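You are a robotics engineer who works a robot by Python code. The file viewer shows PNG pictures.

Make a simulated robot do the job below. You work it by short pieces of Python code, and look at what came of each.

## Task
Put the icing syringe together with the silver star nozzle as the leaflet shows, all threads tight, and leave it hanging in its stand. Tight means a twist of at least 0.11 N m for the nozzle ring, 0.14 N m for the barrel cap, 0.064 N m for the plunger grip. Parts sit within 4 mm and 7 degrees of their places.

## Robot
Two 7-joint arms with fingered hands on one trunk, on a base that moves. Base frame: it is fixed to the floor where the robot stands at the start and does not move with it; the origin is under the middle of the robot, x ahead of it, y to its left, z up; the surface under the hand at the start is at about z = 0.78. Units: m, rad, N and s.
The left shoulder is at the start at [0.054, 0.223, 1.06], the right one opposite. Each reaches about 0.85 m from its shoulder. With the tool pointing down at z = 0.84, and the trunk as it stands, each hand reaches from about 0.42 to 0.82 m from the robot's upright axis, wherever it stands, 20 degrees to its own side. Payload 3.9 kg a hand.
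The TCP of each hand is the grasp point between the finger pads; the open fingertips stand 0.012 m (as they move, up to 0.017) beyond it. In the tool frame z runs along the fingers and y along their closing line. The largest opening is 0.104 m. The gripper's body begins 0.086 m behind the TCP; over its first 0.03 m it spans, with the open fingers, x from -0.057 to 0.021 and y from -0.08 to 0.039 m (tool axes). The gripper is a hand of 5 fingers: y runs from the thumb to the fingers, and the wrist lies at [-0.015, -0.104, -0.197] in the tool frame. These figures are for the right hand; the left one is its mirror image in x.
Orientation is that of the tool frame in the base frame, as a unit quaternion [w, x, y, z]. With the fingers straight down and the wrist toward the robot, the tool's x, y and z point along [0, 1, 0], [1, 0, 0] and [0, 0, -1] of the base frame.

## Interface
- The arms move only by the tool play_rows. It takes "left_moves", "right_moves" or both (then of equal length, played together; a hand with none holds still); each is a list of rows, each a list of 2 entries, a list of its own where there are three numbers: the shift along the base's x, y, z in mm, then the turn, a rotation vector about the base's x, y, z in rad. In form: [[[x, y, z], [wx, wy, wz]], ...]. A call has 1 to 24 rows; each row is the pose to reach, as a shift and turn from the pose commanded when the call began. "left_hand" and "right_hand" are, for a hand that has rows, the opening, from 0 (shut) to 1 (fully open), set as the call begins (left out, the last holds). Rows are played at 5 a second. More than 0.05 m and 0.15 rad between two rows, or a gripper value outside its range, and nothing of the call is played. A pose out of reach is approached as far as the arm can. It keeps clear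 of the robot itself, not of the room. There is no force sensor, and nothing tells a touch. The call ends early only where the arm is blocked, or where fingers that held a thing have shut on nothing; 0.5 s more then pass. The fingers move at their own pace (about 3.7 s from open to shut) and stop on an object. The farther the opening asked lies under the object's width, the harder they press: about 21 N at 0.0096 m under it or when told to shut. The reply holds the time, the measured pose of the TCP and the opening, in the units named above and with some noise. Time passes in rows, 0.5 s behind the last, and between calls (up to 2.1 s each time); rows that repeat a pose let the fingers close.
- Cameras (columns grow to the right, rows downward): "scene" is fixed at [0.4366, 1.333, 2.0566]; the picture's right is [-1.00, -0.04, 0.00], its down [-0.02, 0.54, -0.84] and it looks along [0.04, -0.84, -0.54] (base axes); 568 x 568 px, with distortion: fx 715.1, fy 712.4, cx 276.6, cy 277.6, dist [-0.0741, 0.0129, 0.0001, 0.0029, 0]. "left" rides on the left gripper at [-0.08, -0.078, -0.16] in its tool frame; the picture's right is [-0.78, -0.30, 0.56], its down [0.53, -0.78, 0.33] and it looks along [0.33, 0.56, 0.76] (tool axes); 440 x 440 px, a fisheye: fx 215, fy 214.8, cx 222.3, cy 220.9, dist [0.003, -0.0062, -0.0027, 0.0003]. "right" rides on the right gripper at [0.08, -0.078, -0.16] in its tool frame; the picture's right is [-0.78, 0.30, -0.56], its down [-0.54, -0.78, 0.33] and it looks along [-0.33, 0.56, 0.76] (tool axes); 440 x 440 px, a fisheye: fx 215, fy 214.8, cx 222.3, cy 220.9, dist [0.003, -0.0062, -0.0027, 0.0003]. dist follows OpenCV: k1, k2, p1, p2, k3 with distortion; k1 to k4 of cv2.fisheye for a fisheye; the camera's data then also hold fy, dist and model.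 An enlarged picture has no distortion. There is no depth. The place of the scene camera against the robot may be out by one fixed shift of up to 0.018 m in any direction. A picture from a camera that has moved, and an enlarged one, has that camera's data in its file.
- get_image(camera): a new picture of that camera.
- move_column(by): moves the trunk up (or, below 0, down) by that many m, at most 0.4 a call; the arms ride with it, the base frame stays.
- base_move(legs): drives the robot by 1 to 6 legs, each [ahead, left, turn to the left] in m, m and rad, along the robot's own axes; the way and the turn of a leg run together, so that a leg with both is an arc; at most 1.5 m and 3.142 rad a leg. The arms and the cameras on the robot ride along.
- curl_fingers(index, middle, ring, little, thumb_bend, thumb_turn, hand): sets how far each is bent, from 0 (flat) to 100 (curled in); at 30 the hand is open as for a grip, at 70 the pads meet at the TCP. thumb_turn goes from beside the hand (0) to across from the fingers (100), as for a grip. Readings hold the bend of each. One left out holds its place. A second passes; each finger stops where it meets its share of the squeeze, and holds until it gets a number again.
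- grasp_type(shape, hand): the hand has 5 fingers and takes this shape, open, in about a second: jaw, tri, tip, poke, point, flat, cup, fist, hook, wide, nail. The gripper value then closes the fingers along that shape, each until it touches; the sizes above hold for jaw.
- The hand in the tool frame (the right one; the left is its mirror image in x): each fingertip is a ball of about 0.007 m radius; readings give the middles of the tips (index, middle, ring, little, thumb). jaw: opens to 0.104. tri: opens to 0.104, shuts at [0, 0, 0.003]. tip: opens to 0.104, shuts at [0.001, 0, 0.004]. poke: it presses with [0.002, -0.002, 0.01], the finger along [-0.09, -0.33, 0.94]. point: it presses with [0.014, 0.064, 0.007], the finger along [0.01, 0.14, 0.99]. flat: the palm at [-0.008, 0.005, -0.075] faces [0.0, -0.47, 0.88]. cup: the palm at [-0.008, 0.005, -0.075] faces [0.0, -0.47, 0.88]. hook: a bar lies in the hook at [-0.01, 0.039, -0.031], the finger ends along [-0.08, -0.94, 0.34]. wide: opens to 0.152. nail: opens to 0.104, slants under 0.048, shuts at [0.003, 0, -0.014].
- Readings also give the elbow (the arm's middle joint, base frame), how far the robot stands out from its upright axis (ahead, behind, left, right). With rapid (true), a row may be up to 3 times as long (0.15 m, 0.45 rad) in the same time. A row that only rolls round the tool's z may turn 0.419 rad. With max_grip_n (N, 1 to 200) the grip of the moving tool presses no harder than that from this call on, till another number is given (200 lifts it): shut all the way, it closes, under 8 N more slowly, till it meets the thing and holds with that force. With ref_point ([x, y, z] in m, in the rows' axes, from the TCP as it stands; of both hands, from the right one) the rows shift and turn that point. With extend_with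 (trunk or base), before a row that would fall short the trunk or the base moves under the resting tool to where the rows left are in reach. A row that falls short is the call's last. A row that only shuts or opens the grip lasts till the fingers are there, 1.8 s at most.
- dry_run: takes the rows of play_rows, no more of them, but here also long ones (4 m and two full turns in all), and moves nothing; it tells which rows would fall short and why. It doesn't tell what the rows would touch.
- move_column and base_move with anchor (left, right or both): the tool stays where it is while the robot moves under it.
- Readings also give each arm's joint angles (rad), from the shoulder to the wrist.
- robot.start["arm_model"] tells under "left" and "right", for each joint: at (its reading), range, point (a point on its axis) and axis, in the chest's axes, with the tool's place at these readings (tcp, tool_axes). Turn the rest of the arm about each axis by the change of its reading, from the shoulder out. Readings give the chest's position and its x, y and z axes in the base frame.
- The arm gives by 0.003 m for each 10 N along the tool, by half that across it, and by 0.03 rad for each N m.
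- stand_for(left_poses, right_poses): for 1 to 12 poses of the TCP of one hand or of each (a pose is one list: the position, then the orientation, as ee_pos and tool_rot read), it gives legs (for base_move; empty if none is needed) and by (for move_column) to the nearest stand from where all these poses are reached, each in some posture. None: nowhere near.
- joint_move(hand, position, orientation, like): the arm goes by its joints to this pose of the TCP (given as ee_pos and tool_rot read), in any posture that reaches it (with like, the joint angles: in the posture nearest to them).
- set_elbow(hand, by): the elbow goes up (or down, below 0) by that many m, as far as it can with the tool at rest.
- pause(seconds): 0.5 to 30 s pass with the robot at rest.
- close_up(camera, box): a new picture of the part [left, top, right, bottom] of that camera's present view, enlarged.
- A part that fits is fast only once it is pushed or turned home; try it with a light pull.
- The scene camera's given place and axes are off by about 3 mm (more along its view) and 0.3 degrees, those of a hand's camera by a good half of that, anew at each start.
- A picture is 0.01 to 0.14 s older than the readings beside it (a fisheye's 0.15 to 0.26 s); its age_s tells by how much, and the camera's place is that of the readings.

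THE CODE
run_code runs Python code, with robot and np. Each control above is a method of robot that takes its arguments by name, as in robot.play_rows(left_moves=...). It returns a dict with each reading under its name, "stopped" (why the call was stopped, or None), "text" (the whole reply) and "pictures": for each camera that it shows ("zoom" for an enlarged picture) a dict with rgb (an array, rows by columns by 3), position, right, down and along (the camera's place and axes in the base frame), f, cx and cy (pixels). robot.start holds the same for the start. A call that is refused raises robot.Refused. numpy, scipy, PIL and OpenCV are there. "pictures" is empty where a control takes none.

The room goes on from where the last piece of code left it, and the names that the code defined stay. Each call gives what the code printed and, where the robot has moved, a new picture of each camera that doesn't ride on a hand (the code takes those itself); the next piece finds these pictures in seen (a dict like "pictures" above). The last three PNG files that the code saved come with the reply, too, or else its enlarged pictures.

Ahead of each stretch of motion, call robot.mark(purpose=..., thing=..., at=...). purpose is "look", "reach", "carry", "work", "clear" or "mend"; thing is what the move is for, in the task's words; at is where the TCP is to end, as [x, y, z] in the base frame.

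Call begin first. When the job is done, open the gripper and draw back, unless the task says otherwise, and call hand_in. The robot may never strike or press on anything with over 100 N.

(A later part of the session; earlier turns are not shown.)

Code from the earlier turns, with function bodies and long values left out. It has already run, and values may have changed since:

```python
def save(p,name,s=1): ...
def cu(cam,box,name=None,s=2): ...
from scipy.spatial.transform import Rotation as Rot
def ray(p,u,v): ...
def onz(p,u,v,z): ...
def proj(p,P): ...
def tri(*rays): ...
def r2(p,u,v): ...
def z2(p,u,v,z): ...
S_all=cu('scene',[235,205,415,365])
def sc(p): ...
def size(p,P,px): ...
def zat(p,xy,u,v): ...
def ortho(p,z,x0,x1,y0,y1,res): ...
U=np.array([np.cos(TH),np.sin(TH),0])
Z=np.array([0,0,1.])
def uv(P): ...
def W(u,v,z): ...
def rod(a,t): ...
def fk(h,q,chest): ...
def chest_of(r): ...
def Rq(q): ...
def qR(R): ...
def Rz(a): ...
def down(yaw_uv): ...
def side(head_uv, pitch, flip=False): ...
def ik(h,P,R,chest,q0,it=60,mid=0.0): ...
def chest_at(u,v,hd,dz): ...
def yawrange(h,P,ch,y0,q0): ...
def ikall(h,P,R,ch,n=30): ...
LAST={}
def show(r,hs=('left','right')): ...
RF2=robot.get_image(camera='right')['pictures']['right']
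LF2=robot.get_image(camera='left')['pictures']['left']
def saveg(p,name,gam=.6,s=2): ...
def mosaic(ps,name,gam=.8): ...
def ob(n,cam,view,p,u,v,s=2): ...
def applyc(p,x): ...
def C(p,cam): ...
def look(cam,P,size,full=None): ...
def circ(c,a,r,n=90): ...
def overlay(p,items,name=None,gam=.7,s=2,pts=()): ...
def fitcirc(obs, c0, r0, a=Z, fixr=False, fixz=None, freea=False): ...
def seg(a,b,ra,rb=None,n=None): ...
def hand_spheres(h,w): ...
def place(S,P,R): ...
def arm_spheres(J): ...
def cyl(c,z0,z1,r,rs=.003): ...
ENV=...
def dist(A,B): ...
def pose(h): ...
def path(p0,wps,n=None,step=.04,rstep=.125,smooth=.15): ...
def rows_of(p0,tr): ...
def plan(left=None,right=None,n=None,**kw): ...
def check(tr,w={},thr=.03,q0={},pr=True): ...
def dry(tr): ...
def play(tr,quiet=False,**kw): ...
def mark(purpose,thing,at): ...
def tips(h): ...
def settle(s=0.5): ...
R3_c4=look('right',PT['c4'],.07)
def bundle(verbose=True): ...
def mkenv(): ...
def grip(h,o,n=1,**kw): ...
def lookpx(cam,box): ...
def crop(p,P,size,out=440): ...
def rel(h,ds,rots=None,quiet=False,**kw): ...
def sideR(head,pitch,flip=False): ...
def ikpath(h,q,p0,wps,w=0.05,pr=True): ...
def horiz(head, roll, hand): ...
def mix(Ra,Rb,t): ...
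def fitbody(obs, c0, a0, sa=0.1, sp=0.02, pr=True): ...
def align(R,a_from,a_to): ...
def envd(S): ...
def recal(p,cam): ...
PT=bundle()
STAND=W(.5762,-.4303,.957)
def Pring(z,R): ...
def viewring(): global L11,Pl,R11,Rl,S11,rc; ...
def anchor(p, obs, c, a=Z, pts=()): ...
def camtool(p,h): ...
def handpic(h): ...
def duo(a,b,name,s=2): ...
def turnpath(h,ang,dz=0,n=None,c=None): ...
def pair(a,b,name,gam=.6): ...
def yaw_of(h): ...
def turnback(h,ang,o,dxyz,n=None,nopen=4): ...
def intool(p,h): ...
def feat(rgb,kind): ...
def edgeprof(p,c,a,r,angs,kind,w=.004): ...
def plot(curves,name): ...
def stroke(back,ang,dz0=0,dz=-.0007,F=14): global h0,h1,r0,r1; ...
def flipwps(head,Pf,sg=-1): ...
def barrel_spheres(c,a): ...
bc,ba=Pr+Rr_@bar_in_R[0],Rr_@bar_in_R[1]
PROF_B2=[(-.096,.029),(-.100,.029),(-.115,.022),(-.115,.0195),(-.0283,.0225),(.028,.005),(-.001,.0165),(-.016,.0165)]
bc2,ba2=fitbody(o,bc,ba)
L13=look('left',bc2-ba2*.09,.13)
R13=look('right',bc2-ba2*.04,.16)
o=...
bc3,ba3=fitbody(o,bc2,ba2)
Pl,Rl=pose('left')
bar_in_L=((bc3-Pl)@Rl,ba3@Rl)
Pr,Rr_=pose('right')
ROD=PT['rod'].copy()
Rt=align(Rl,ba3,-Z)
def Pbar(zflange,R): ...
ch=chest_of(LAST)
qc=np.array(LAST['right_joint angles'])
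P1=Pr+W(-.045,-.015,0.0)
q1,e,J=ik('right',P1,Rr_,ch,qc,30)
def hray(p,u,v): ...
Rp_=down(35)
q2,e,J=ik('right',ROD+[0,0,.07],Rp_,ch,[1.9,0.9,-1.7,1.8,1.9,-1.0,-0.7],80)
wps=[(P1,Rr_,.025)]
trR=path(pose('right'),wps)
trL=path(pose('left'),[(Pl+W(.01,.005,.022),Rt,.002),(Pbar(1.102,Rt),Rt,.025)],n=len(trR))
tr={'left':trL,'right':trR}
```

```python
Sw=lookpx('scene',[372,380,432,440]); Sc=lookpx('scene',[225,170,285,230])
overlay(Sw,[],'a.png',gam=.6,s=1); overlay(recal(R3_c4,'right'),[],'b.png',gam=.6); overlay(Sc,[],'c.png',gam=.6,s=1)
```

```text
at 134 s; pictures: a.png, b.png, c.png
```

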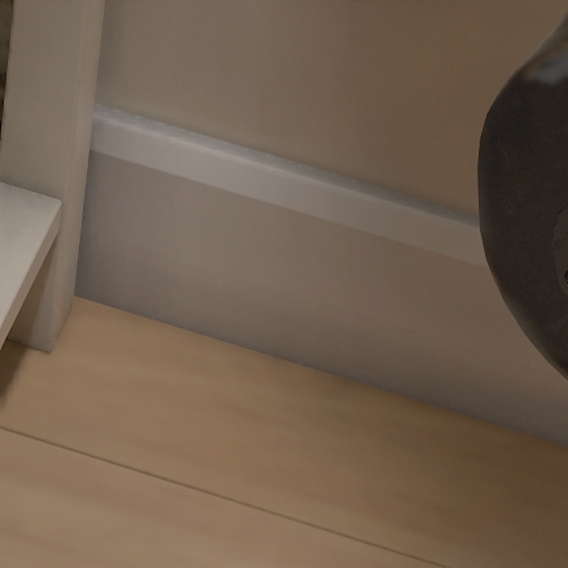

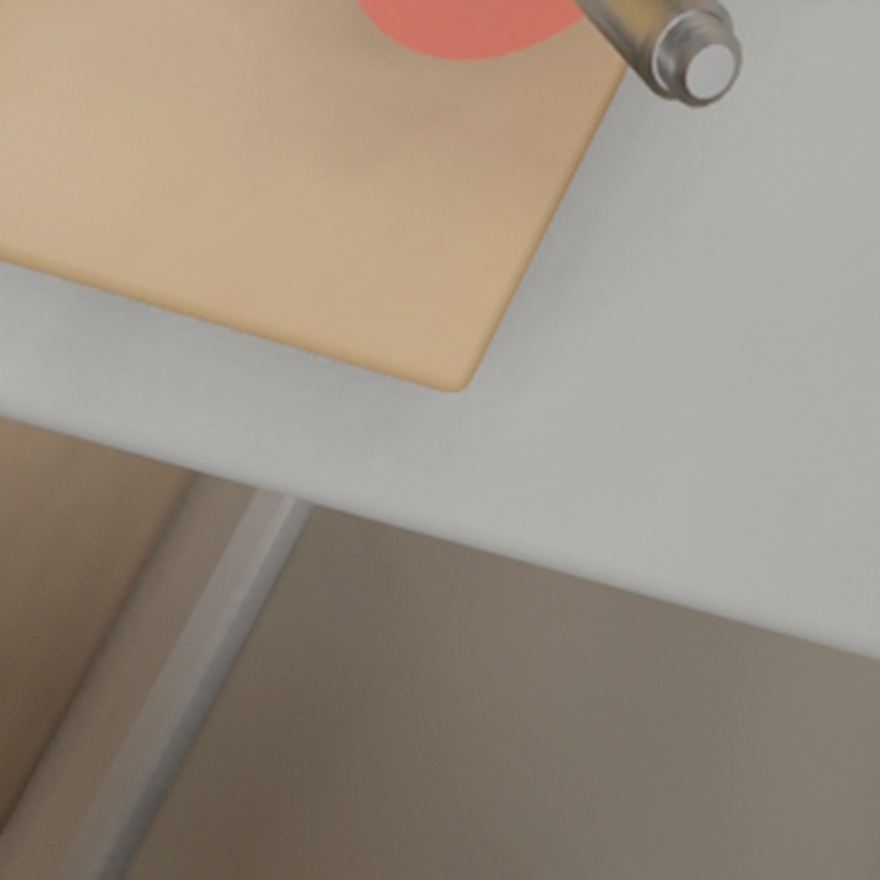

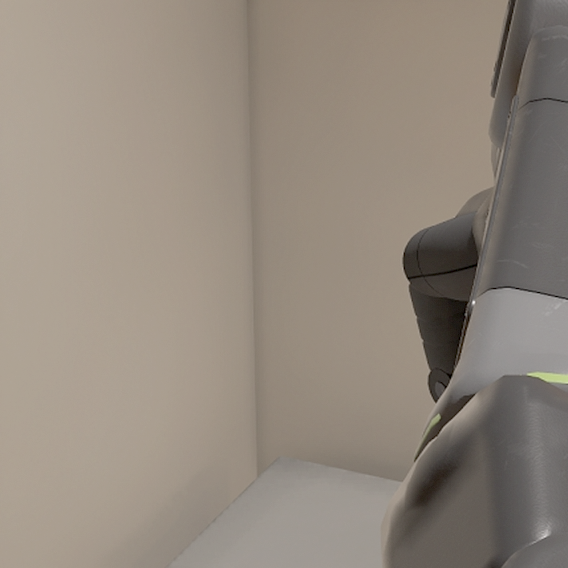

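```python
p=recal(R3_c4,'right')
print('floor edge',uv(onz(Sw,76,296,0)),uv(onz(Sw,560,444,0)),uv(z2(p,195,472,0)),uv(z2(p,0,830,0)))
for z in (.08,.1,.12): print(z,uv(onz(Sw,96,103,z)),uv(onz(Sw,478,217,z)),uv(z2(p,314,504,z)),uv(z2(p,125,878,z)))
_,_,J,_=fk('right',LAST['right_joint angles'],chest_of(LAST)); print('shoulder',uv(J[1]),'elbow',uv(J[3]),uv(LAST['right_elbow']),LAST['stands out'])
a=LAST['robot x, y, heading']; print((np.array(LAST['right_elbow'])[:2]-a[:2])@np.array([np.sin(a[2]),-np.cos(a[2])]))
```

```text
floor edge [ 0.4223 -0.7209  0.    ] [ 0.2057 -0.7203  0.    ] [ 0.2135 -0.7226  0.    ] [ 0.1269 -0.7218  0.    ]
0.08 [ 0.4312 -0.7573  0.08  ] [ 0.2601 -0.756   0.08  ] [ 0.2307 -0.7422  0.08  ] [ 0.1458 -0.7431  0.08  ]
0.1 [ 0.426  -0.7354  0.1   ] [ 0.2566 -0.7341  0.1   ] [ 0.235  -0.7374  0.1   ] [ 0.1516 -0.7383  0.1   ]
0.12 [ 0.4208 -0.7135  0.12  ] [ 0.2531 -0.7122  0.12  ] [ 0.2392 -0.7325  0.12  ] [ 0.1573 -0.7334  0.12  ]
shoulder [ 0.0847 -0.3372  1.0619] elbow [ 0.3034 -0.5765  1.113 ] [ 0.2977 -0.5809  1.1128] [0.588, 0.42, 0.439, 0.478]
0.402583837348086
at 134 s; pictures: none, as the robot has not moved
```

```python
_envd=envd
def envd(S):
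    d=_envd(S); d['wall']-=.028+.02; return d
mark('carry','barrel',W(.56,-.295,1.098))
r=robot.base_move(legs=[[-0.017,0.042,-0.279]]); show(r); settle(1.0); print(LAST['robot x, y, heading'],uv(LAST['robot x, y, heading'][:2]))
_,_,J,_=fk('right',LAST['right_joint angles'],chest_of(LAST)); print('shoulder',uv(J[1]))
ch=chest_of(LAST); qc=np.array(LAST['right_joint angles']); Pr,Rr_=pose('right'); Pl,Rl=pose('left')
hz=Rr_[:,2]*[1,1,0]; hz/=np.linalg.norm(hz); P1=Pr-hz*.047
q1,e,J=ik('right',P1,Rr_,ch,qc,30)
Rp_=down(30); q2,e,J=ik('right',ROD+[0,0,.07],Rp_,ch,[1.9,0.9,-1.7,1.8,1.9,-1.0,-0.7],80)
wps=[(P1,Rr_,.025)]
for s in np.linspace(0,1,7)[1:]:
    p,R,J,_=fk('right',q1+(q2-q1)*s,ch); k=np.sin(np.pi*s)**.7 if s<1 else 0; wps.append((p+W(-.05*k,0,.06*k),Rot.from_matrix(R).as_matrix()))
wps[-1]=(ROD+[0,0,.07],Rp_); wps.append((ROD+[0,0,.03],Rp_,.025))
trR=path(pose('right'),wps)
Rt=down(-55); Rt=align(Rt,Rt@bar_in_L[1],-Z)
trL=path(pose('left'),[(Pl+W(.015,.005,.022),mix(Rl,Rt,.5),.0016),(Pbar(1.102,Rt),Rt,.025)],n=len(trR))
tr={'left':trL,'right':trR}; check(tr,{'left':.04,'right':.07},thr=.06); dry(tr)
print([ (round(dist(barrel_spheres(P+R@bar_in_L[0],R@bar_in_L[1]),np.vstack([place(hand_spheres('right',.075),*trR[i]),ENV['standring'],ENV['post']])),3)) for i,(P,R) in enumerate(trL)])
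PROF_ST=[(0,.0303),(0,0.0257),(-0.002,0.0236),(-0.014,0.0236),(-0.014,.0303)]
p=look('left',STAND,.12); overlay(p,[(STAND,Z,PROF_ST)],'a.png',gam=.55); L14=p
```

```text
t 135.1 stopped None
left uv [ 0.5603 -0.2953  1.0976] z [-0.064 -0.014 -0.998] y [ 0.402 -0.916 -0.013] w 0.0372 q [2.402, 0.513, -1.791, 1.553, 1.955, -1.103, 0.442] elb [0.518 0.109 1.241] bend [56.0, 56.0, 100.0, 100.0, 55.0, 100.0]
right uv [ 0.555  -0.295   1.0388] z [0.909 0.031 0.415] y [-0.033  0.999 -0.004] w 0.0755 q [1.951, 0.628, -2.149, 1.97, 1.62, 0.813, -1.887] elb [ 0.162 -0.572  1.113] bend [41.0, 41.0, 95.0, 96.0, 41.0, 99.0]
[0.053, -0.0883, -0.916] [ 0.0822 -0.062   0.    ]
shoulder [ 0.021  -0.2813  1.0614]
rows 25 ikerr 0.0000 {('right', 'standring'): (0.0566, 13), ('right', 'rod'): (0.0396, 24), ('right', 'wall'): (0.0397, 23), 'LR': (0.0365, 0)} {'left': [2.18, 0.01, -1.47, 0.9, 1.56, -1.36, 0.52], 'right': [1.86, 0.97, -1.51, 1.52, 1.96, -1.18, -0.53]}
every row is in reach
left fingertips at the last pose, as now bent (base frame): [[0.369, -0.643, 1.115], [0.386, -0.641, 1.116], [0.395, -0.607, 1.184], [0.407, -0.603, 1.189], [0.364, -0.59, 1.116]]
right fingertips at the last pose, as now bent (base frame): [[0.247, -0.663, 0.945], [0.25, -0.681, 0.945], [0.201, -0.704, 1.004], [0.202, -0.715, 1.011], [0.159, -0.685, 0.946]]
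[0.016, 0.023, 0.023, 0.016, 0.008, 0.006, 0.011, 0.022, 0.034, 0.049, 0.065, 0.081, 0.097, 0.106, 0.106, 0.107, 0.107, 0.105, 0.092, 0.071, 0.051, 0.034, 0.022, 0.02, 0.029]
at 136 s; pictures: scene, a.png
```

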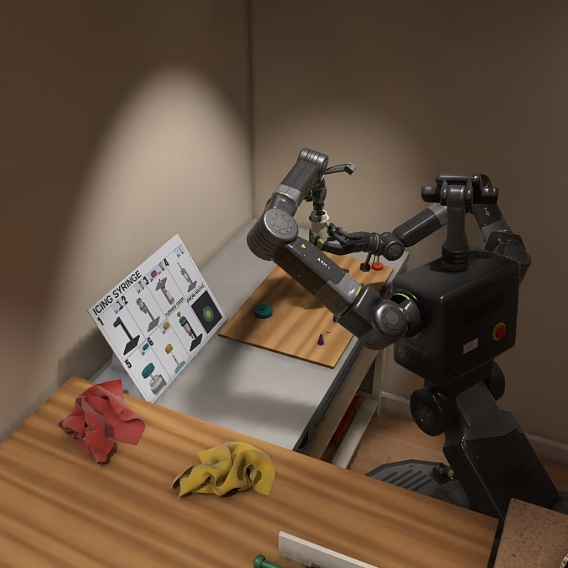

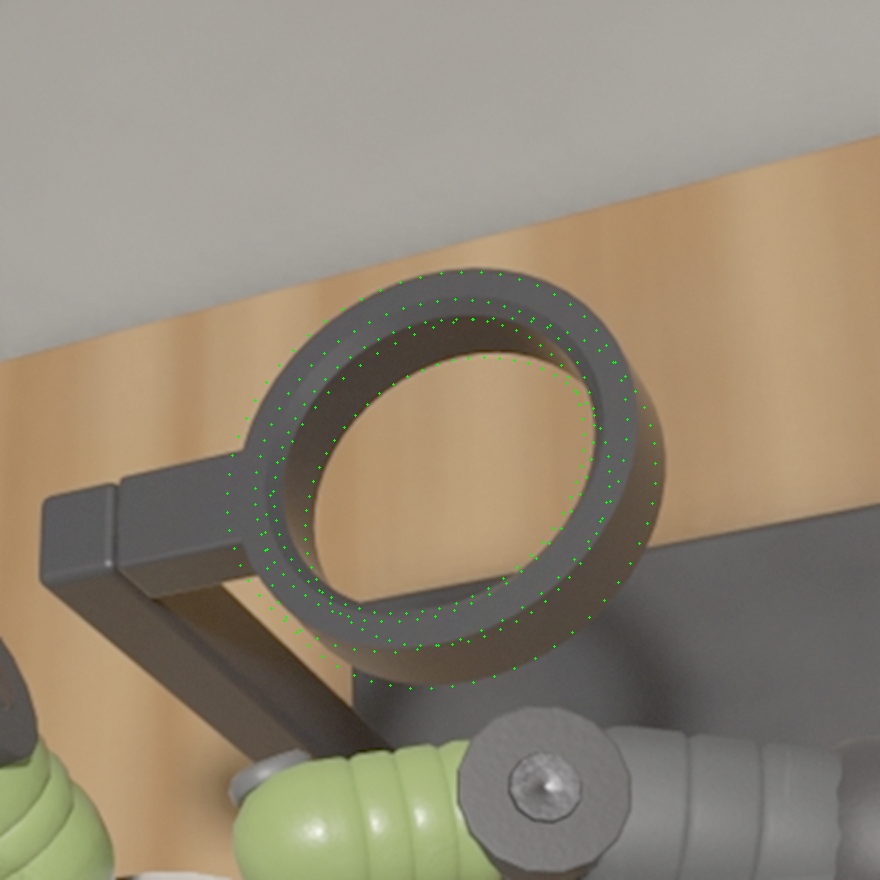

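```python
wps[0]=(Pr-hz*.052,Rr_,.025); wps[1]=(wps[1][0]-U*.012,wps[1][1])
trR=path(pose('right'),wps)
trL=path(pose('left'),[(Pl+W(.025,0,.015),mix(Rl,Rt,.3),.005),(Pl+W(.03,-.005,.022),mix(Rl,Rt,.6),.001),(Pbar(1.102,Rt),Rt,.02)],n=len(trR))
tr={'left':trL,'right':trR}; check(tr,{'left':.04,'right':.07},thr=.06); d=dry(tr)
cl=[ (round(dist(barrel_spheres(P+R@bar_in_L[0],R@bar_in_L[1]),np.vstack([place(hand_spheres('right',.075),*trR[i]),ENV['standring'],ENV['post']])),3)) for i,(P,R) in enumerate(trL)]; print(cl)
assert min(cl)>.015 and 'every row' in d['text']
mark('carry','barrel',Pbar(1.102,Rt))
play(tr); settle()
def viewbar(zc=None):
    global Pl,Rl,bc,ba,L15,R15,S15
    Pl,Rl=pose('left'); bc,ba=Pl+Rl@bar_in_L[0],Rl@bar_in_L[1]; it=[(bc,ba,PROF_B2),(STAND,Z,PROF_ST)]; c=STAND+[0,0,.03 if zc is None else zc]
    L15=look('left',c,.14); overlay(L15,it,'a.png',gam=.55); R15=look('right',c,.17); overlay(R15,it,'b.png',gam=.55); S15=look('scene',c,.2); overlay(S15,it,'c.png',gam=.55)
viewbar(.05)
```

```text
rows 25 ikerr 0.0000 {('right', 'standring'): (0.0566, 13), ('right', 'rod'): (0.0396, 24), ('right', 'wall'): (0.0397, 23), 'LR': (0.0384, 0)} {'left': [2.18, 0.01, -1.47, 0.9, 1.56, -1.36, 0.52], 'right': [1.87, 0.97, -1.51, 1.52, 1.96, -1.18, -0.53]}
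every row is in reach
left fingertips at the last pose, as now bent (base frame): [[0.369, -0.643, 1.115], [0.386, -0.641, 1.116], [0.395, -0.607, 1.184], [0.407, -0.603, 1.189], [0.364, -0.59, 1.116]]
right fingertips at the last pose, as now bent (base frame): [[0.247, -0.663, 0.945], [0.25, -0.681, 0.945], [0.201, -0.704, 1.004], [0.202, -0.715, 1.011], [0.159, -0.685, 0.946]]
[0.017, 0.029, 0.036, 0.035, 0.034, 0.033, 0.033, 0.035, 0.042, 0.055, 0.068, 0.083, 0.098, 0.099, 0.099, 0.099, 0.096, 0.084, 0.067, 0.051, 0.037, 0.025, 0.02, 0.021, 0.029]
t 142.3 stopped None
left uv [ 0.5751 -0.4357  1.1185] z [-0.014  0.001 -1.   ] y [ 0.57  -0.822 -0.009] w 0.037 q [2.342, 0.007, -1.82, 0.909, 1.925, -1.192, 0.482] elb [ 0.469 -0.049  1.248] bend [56.0, 56.0, 100.0, 100.0, 55.0, 100.0]
right uv [ 0.4432 -0.5521  0.9505] z [-0.002  0.001 -1.   ] y [ 0.866  0.5   -0.001] w 0.0755 q [2.278, 0.906, -2.117, 1.527, 2.288, -0.958, -0.67] elb [ 0.059 -0.594  1.165] bend [41.0, 41.0, 95.0, 96.0, 41.0, 99.0]
 err mm [-1.2 -3.8 -0.2] mrad [ 5.  4. -5.]
 err mm [-0.7  0.2  2.6] mrad [1. 2. 0.]
at 143 s; pictures: scene, a.png, b.png, c.png
```

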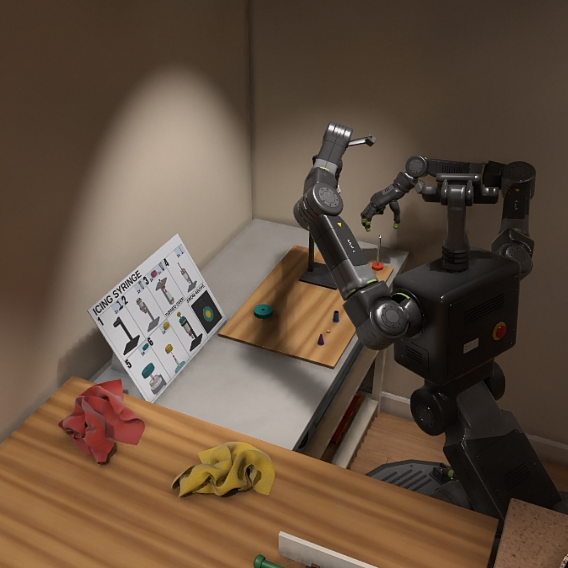

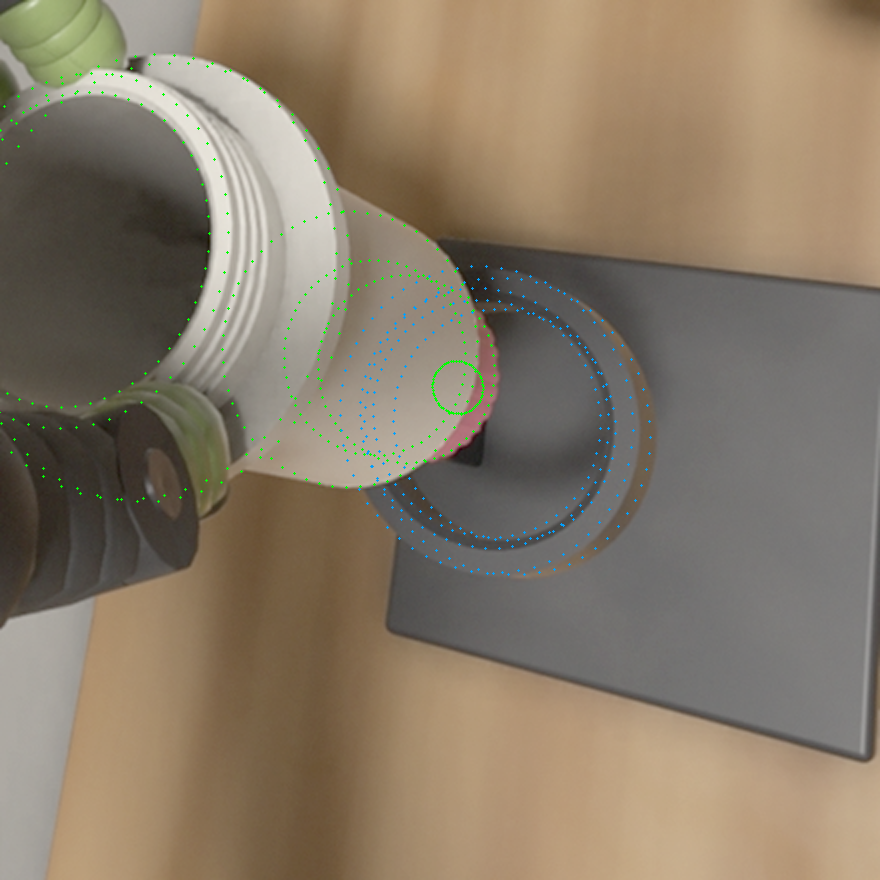

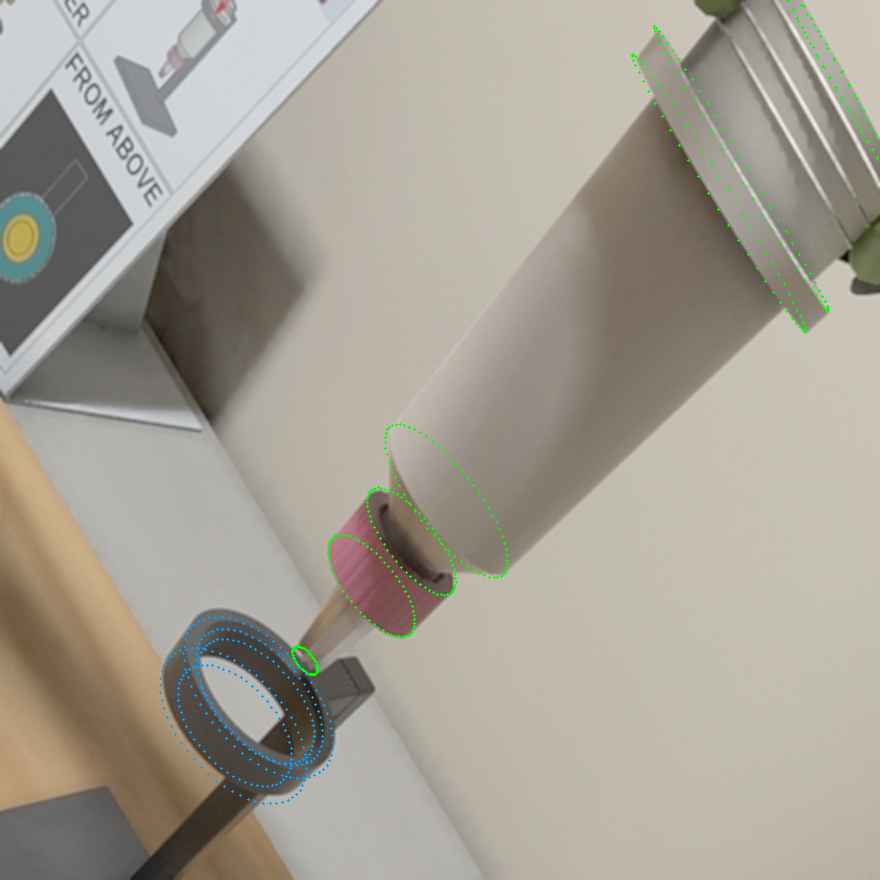

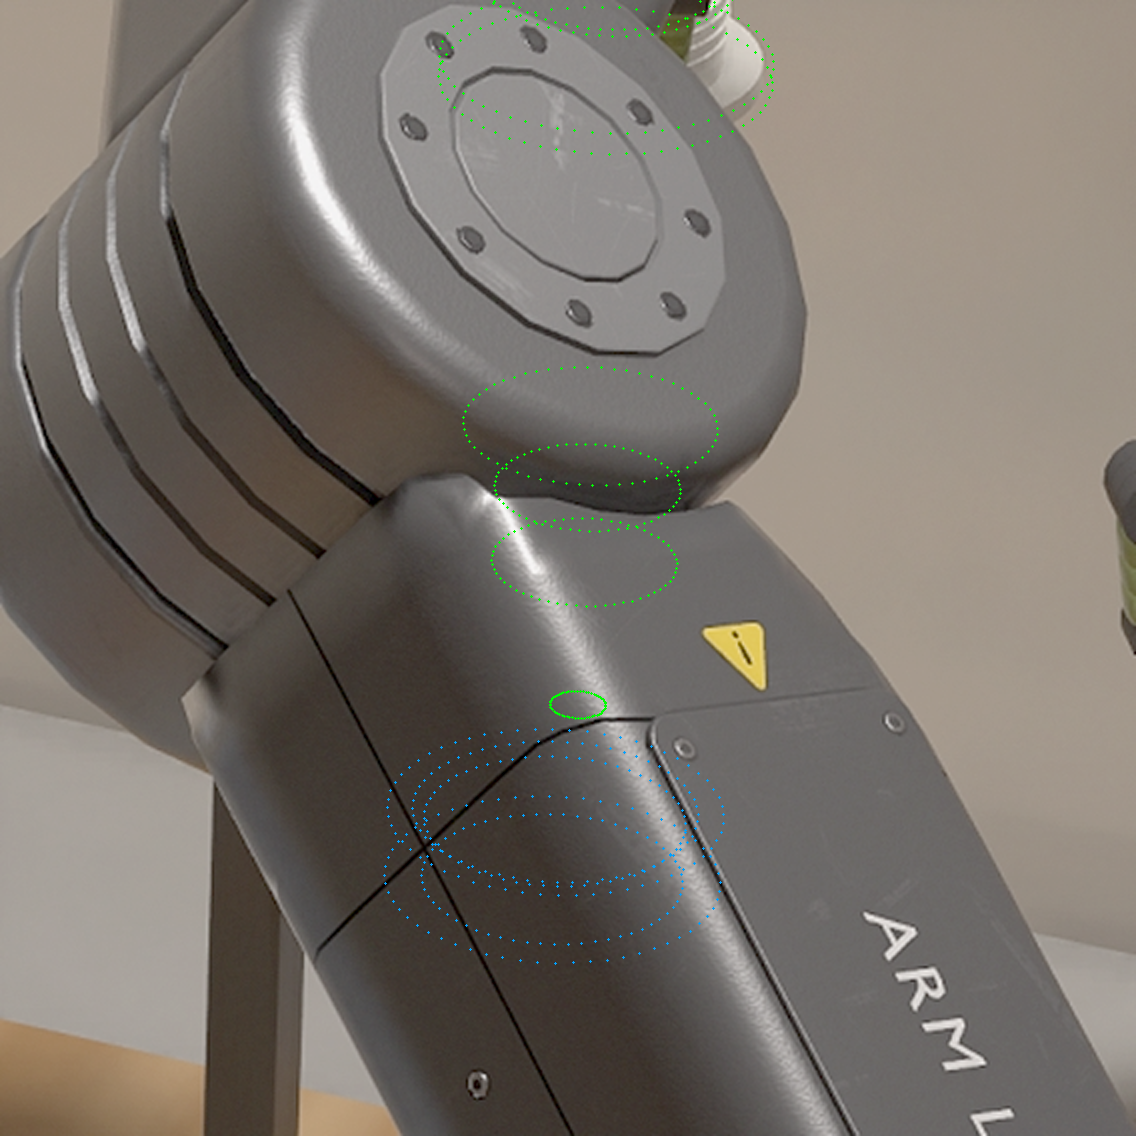

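```python
o=[(R15,0,.0303,[(218,608),(196,616),(270,632),(320,692),(335,735)]),(R15,-.014,.0303,[(162,680),(185,740),(240,787),(275,795)]),(L15,0,.0303,[(637,430),(598,320),(500,271),(500,578),(588,540),(400,537)]),(L14,0,.0303,[(475,267),(350,313),(270,400),(638,420),(600,320),(410,647),(560,572)])]
c,a_=fitbody(o,STAND,Z,sa=.001); STAND=c; mkenv(); [ENV.pop(k,None) for k in ('barrel','nozzle')]
Rt=align(Rl,ba,-Z)
zf=STAND[2]+.0677+.004
tr=plan(left=[(Pbar(1.085,Rt),Rt,.012),(Pbar(zf,Rt),Rt,.012)]); play(tr); settle(); viewbar(.015)
```

```text
c [ 0.5744 -0.4295  0.9589] a [ 0.    -0.001  1.   ] rms px 3.8 mean -2.0
t 144.9 stopped None
left uv [ 0.5768 -0.4283  1.0492] z [-0.012 -0.007 -1.   ] y [ 0.572 -0.821 -0.002] w 0.037 q [2.293, 0.091, -1.899, 1.152, 1.834, -1.028, 0.635] elb [ 0.49  -0.028  1.232] bend [56.0, 56.0, 100.0, 100.0, 55.0, 100.0]
 err mm [2.3 2.8 1.9] mrad [-3.  2.  2.]
at 145 s; pictures: scene, a.png, b.png, c.png
```

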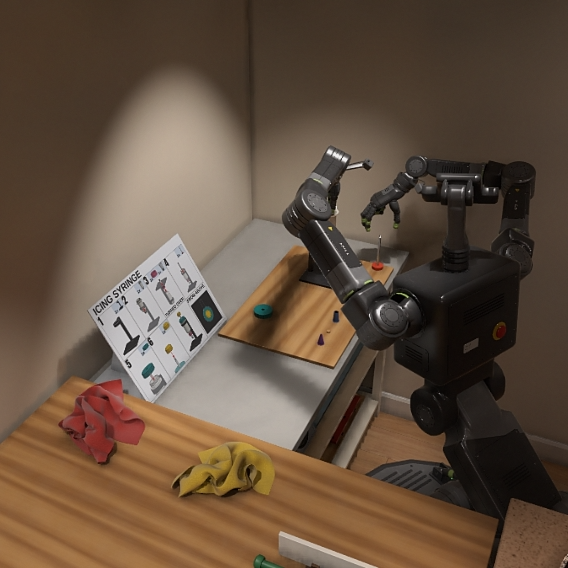

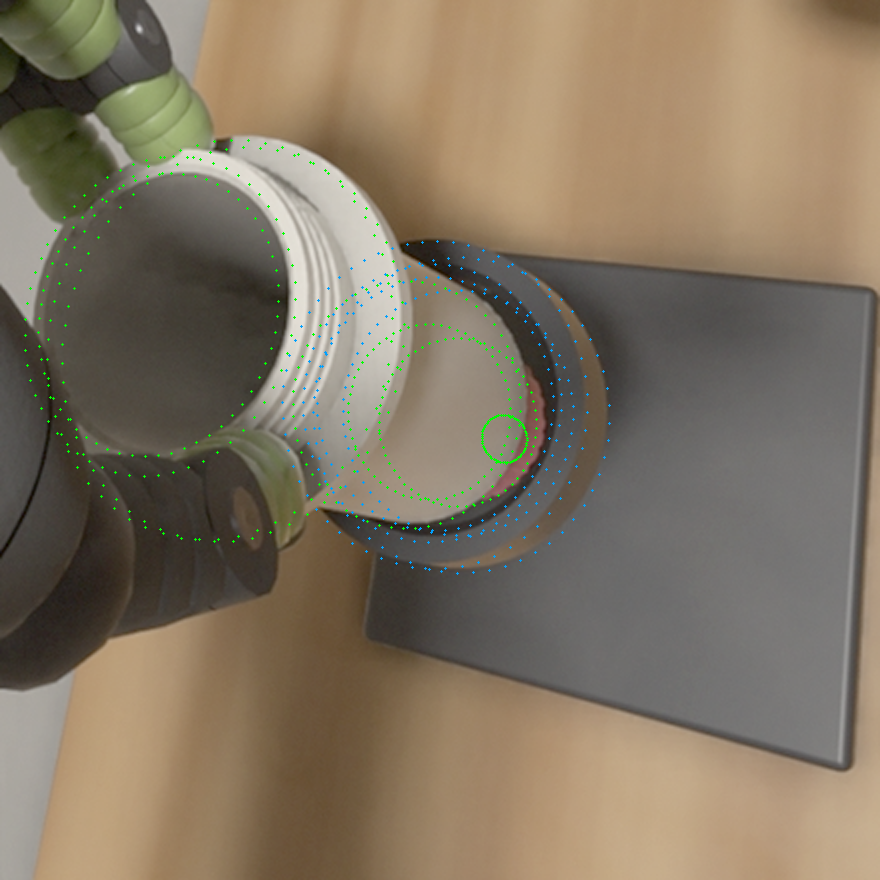

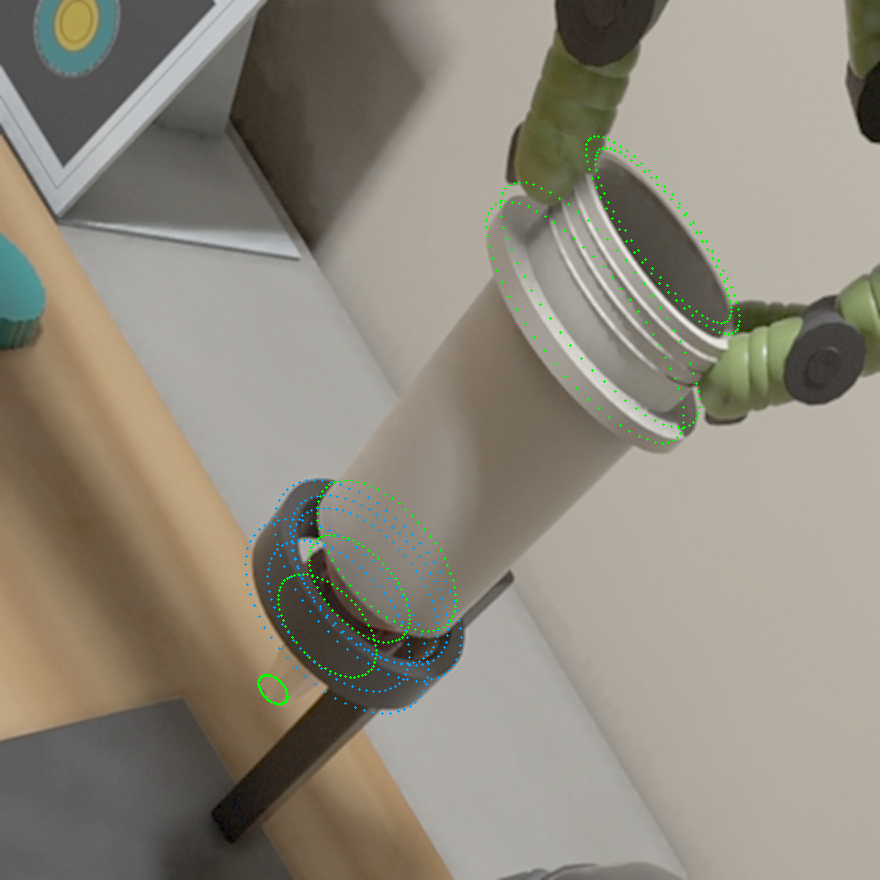

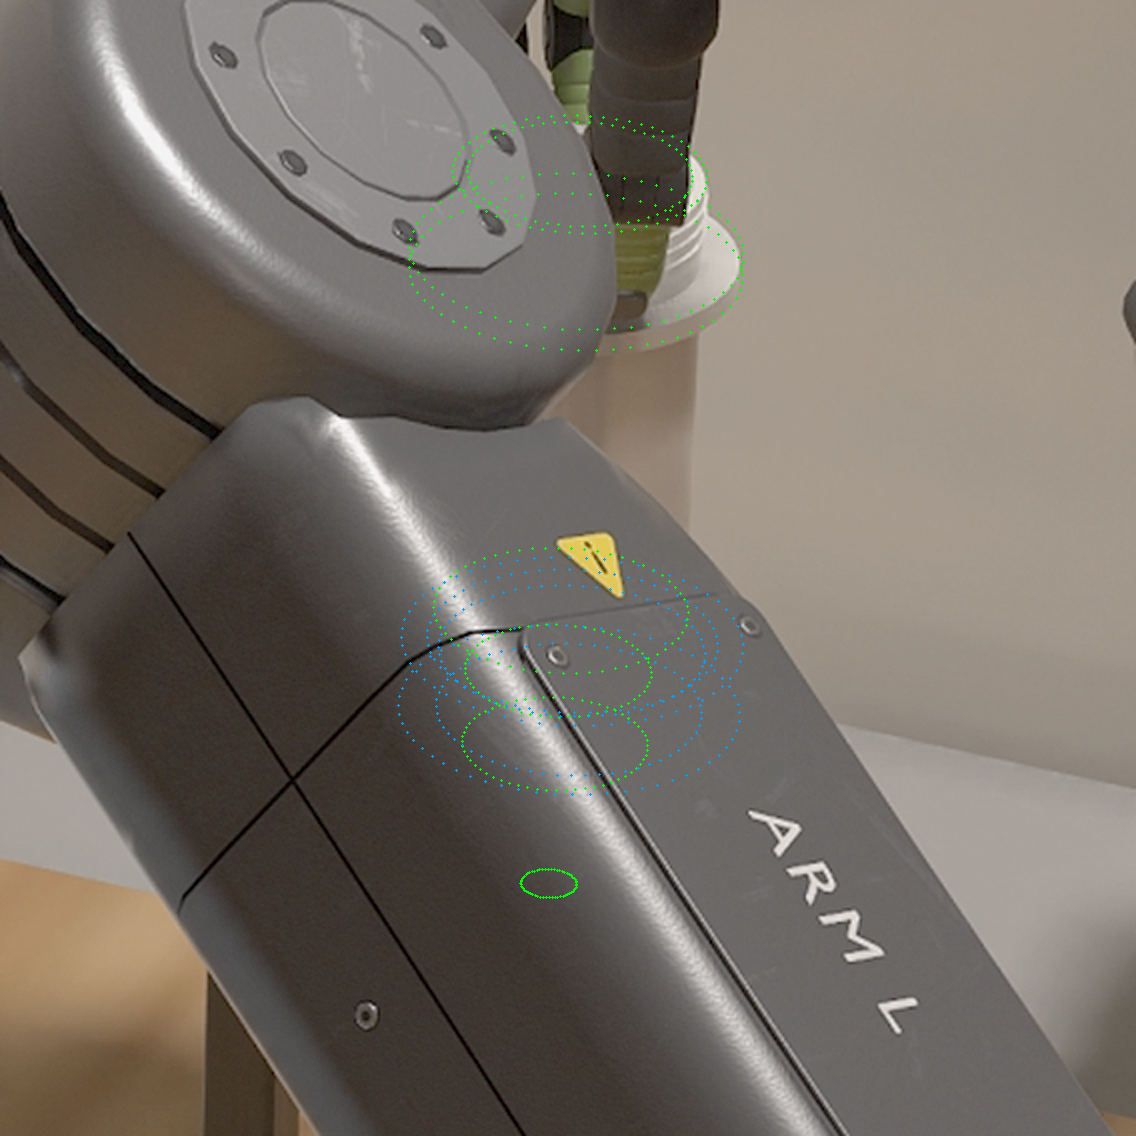

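```python
La=anchor(L15,[(0,.03,[(440,239),(520,263),(570,325),(588,405),(562,490),(500,545),(420,563),(350,540)])],STAND)
Ra=anchor(R15,[(0,.03,[(320,479),(292,492),(465,635),(450,675),(400,683)]),(-.0135,.03,[(252,565),(280,635),(330,688),(385,710)])],STAND)
o=[(La,-.0283,.0225,[(527,410),(505,330),(470,293),(502,480),(420,523)]),(La,-.1,.029,[(255,136),(330,168),(383,240),(402,320),(385,400)]),(La,-.115,.0222,[(180,149),(33,320)]),
   (Ra,-.0283,.0225,[(318,515),(330,563),(370,612),(425,636)]),(Ra,-.096,.029,[(487,228),(665,452),(560,372)]),(Ra,-.1,.029,[(698,422),(515,183)])]
c,a_=fitbody(o,bc,ba); sh=c-a_*.0283; fl=c-a_*.096; print('shoulder',uv(sh-STAND)*1e3,'flange',uv(fl-STAND)*1e3)
p=look('right',STAND,.09); overlay(p,[],'b.png',gam=.55)
```

```text
shift [ 1.3 -3.8] max 4.4
shift [5.6 1.1] max 6.3
c [ 0.5752 -0.4278  0.9364] a [-0.004  0.    -1.   ] rms px 2.1 mean 0.5
shoulder [0.9188 1.6345 5.714 ] flange [ 1.2195  1.6298 73.4133]
at 145 s; pictures: b.png
```

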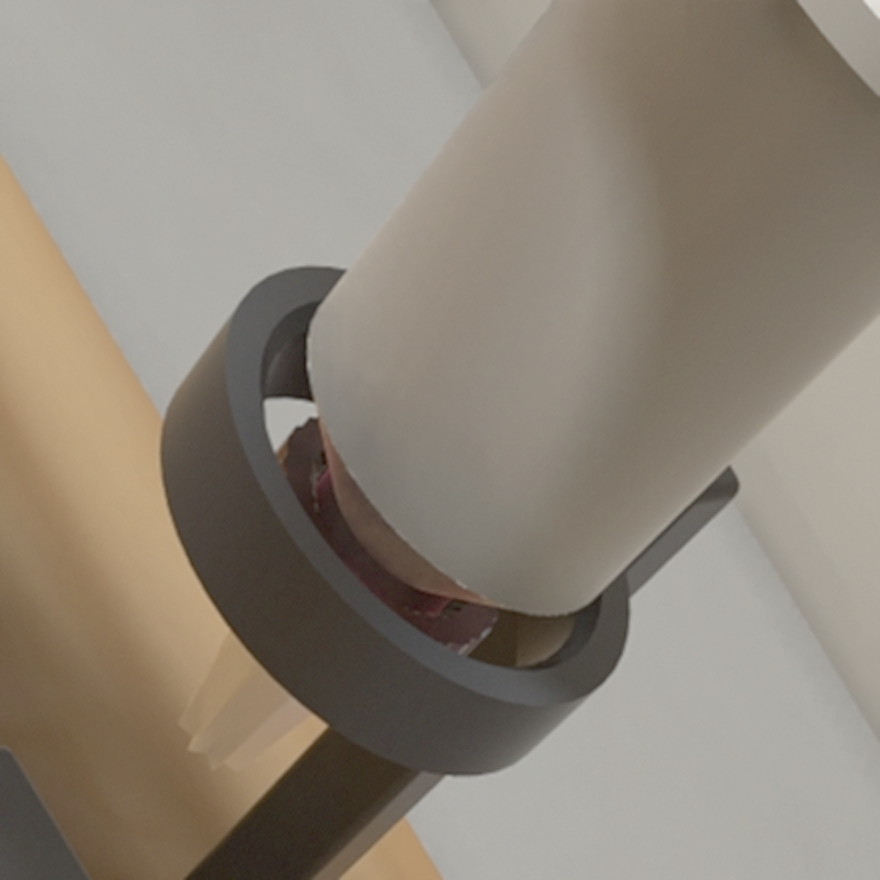

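```python
mark('carry','barrel',Pbar(STAND[2],Rt))
rel('left',[(-1,-1.5,-2),(-1,-1.5,-5),(-1,-1.5,-9),(-1,-1.5,-14),(-1,-1.5,-19)]); viewbar(.005); print(np.array(LAST['left_fingertips'])[[0,1,4]].tolist())
```

```text
t 146.8 stopped None
left uv [ 0.5744 -0.4315  1.0285] z [-0.01  -0.007 -1.   ] y [ 0.572 -0.821  0.001] w 0.037 q [2.271, 0.093, -1.913, 1.19, 1.799, -0.995, 0.677] elb [ 0.494 -0.032  1.227] bend [56.0, 56.0, 100.0, 100.0, 55.0, 100.0]
[[-0.0069, 0.0251, 0.0046], [0.0089, 0.0259, 0.003], [-0.0006, -0.0283, 0.0035]]
at 147 s; pictures: scene, a.png, b.png, c.png
```

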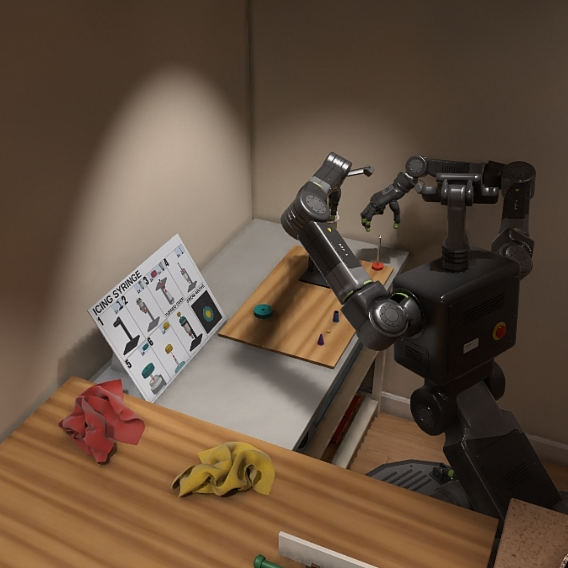

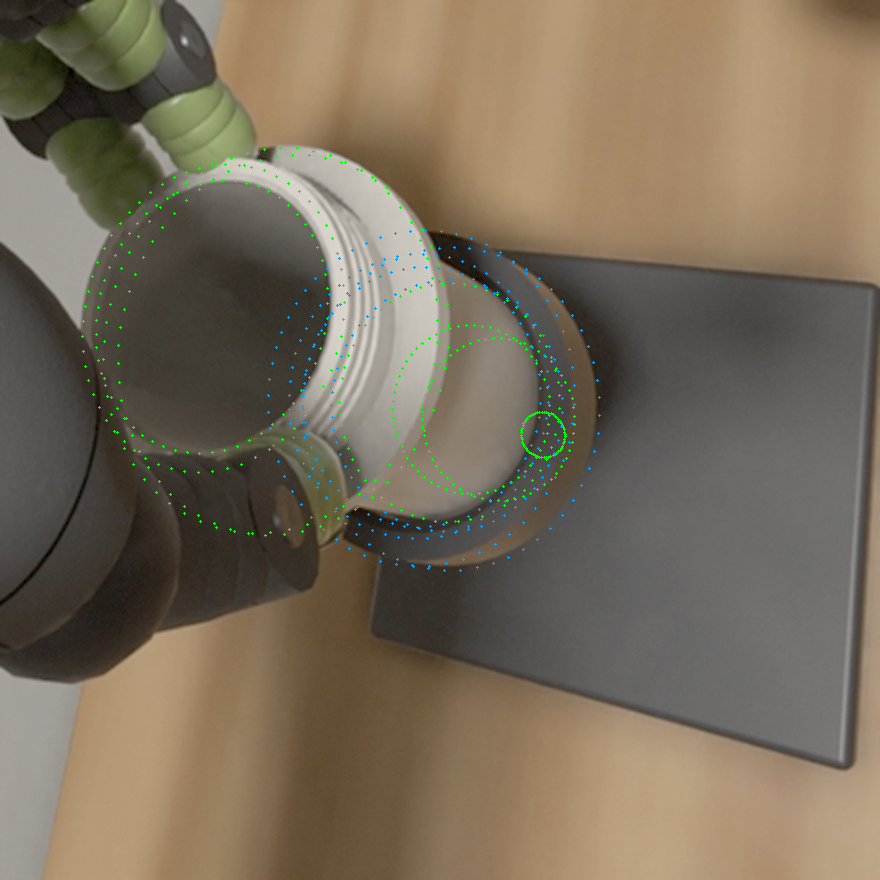

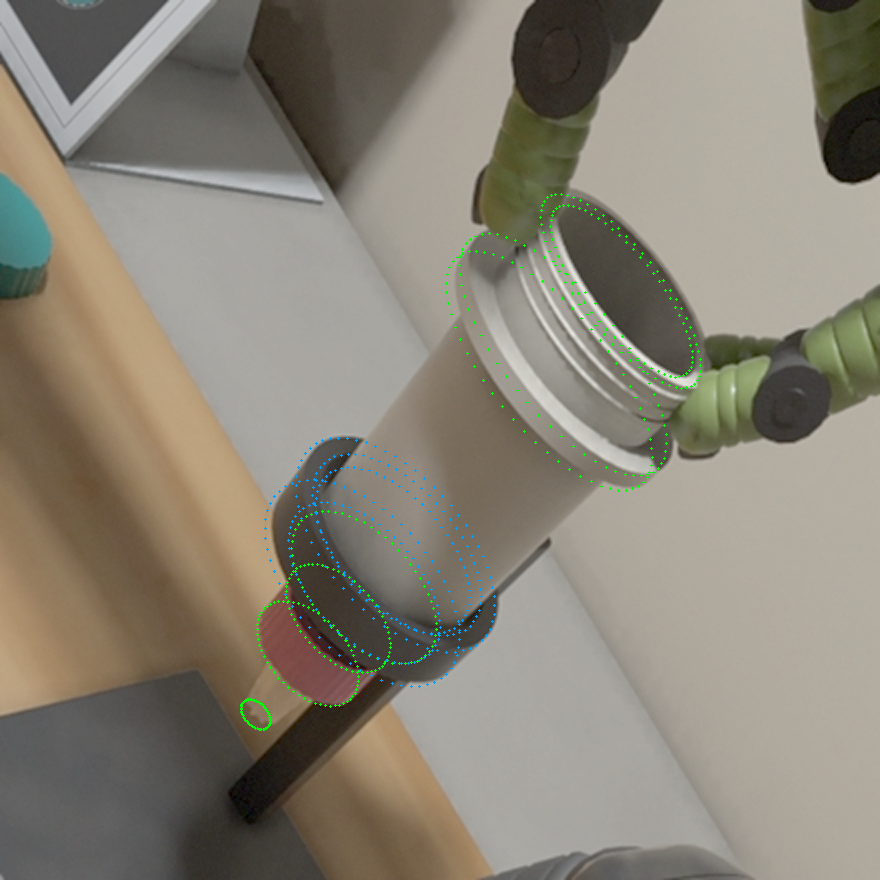

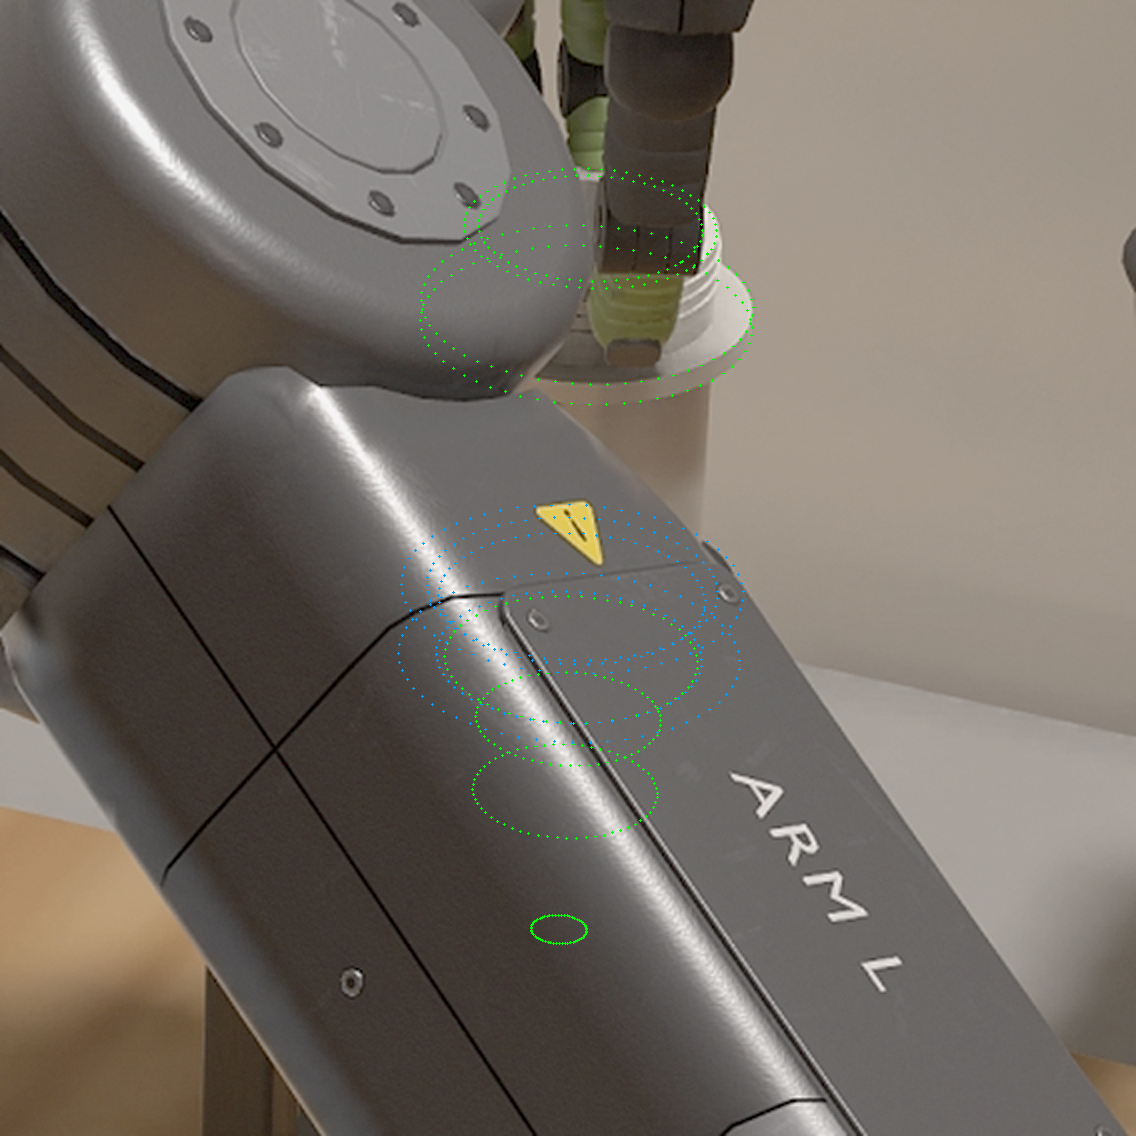

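```python
Pl,Rl=pose('left'); check({'left':[(Pl-[0,0,.054],Rl)]},{'left':.066},thr=.06)
rel('left',[(0,0,-z) for z in (7,16,26,36,44,49,52,54)]); settle(); viewbar(-.01); print(np.array(LAST['left_fingertips'])[[0,1,4]].tolist())
p=look('right',STAND,.09); overlay(p,[],'b.png',gam=.55)
```

```text
rows 1 ikerr 0.0000 {('left', 'standring'): (0.0081, 0), ('left', 'post'): (0.0197, 0)} {'left': [2.17, 0.11, -1.92, 1.26, 1.66, -0.94, 0.78]}
t 148.7 stopped None
left uv [ 0.5747 -0.4309  0.9767] z [-0.009 -0.012 -1.   ] y [ 0.572 -0.821  0.004] w 0.037 q [2.225, 0.103, -1.981, 1.278, 1.721, -0.894, 0.775] elb [ 0.506 -0.032  1.212] bend [56.0, 56.0, 100.0, 100.0, 55.0, 100.0]
[[-0.0078, 0.0244, 0.0048], [0.0089, 0.0259, 0.003], [-0.0006, -0.0283, 0.0035]]
at 149 s; pictures: scene, a.png, c.png, b.png
```

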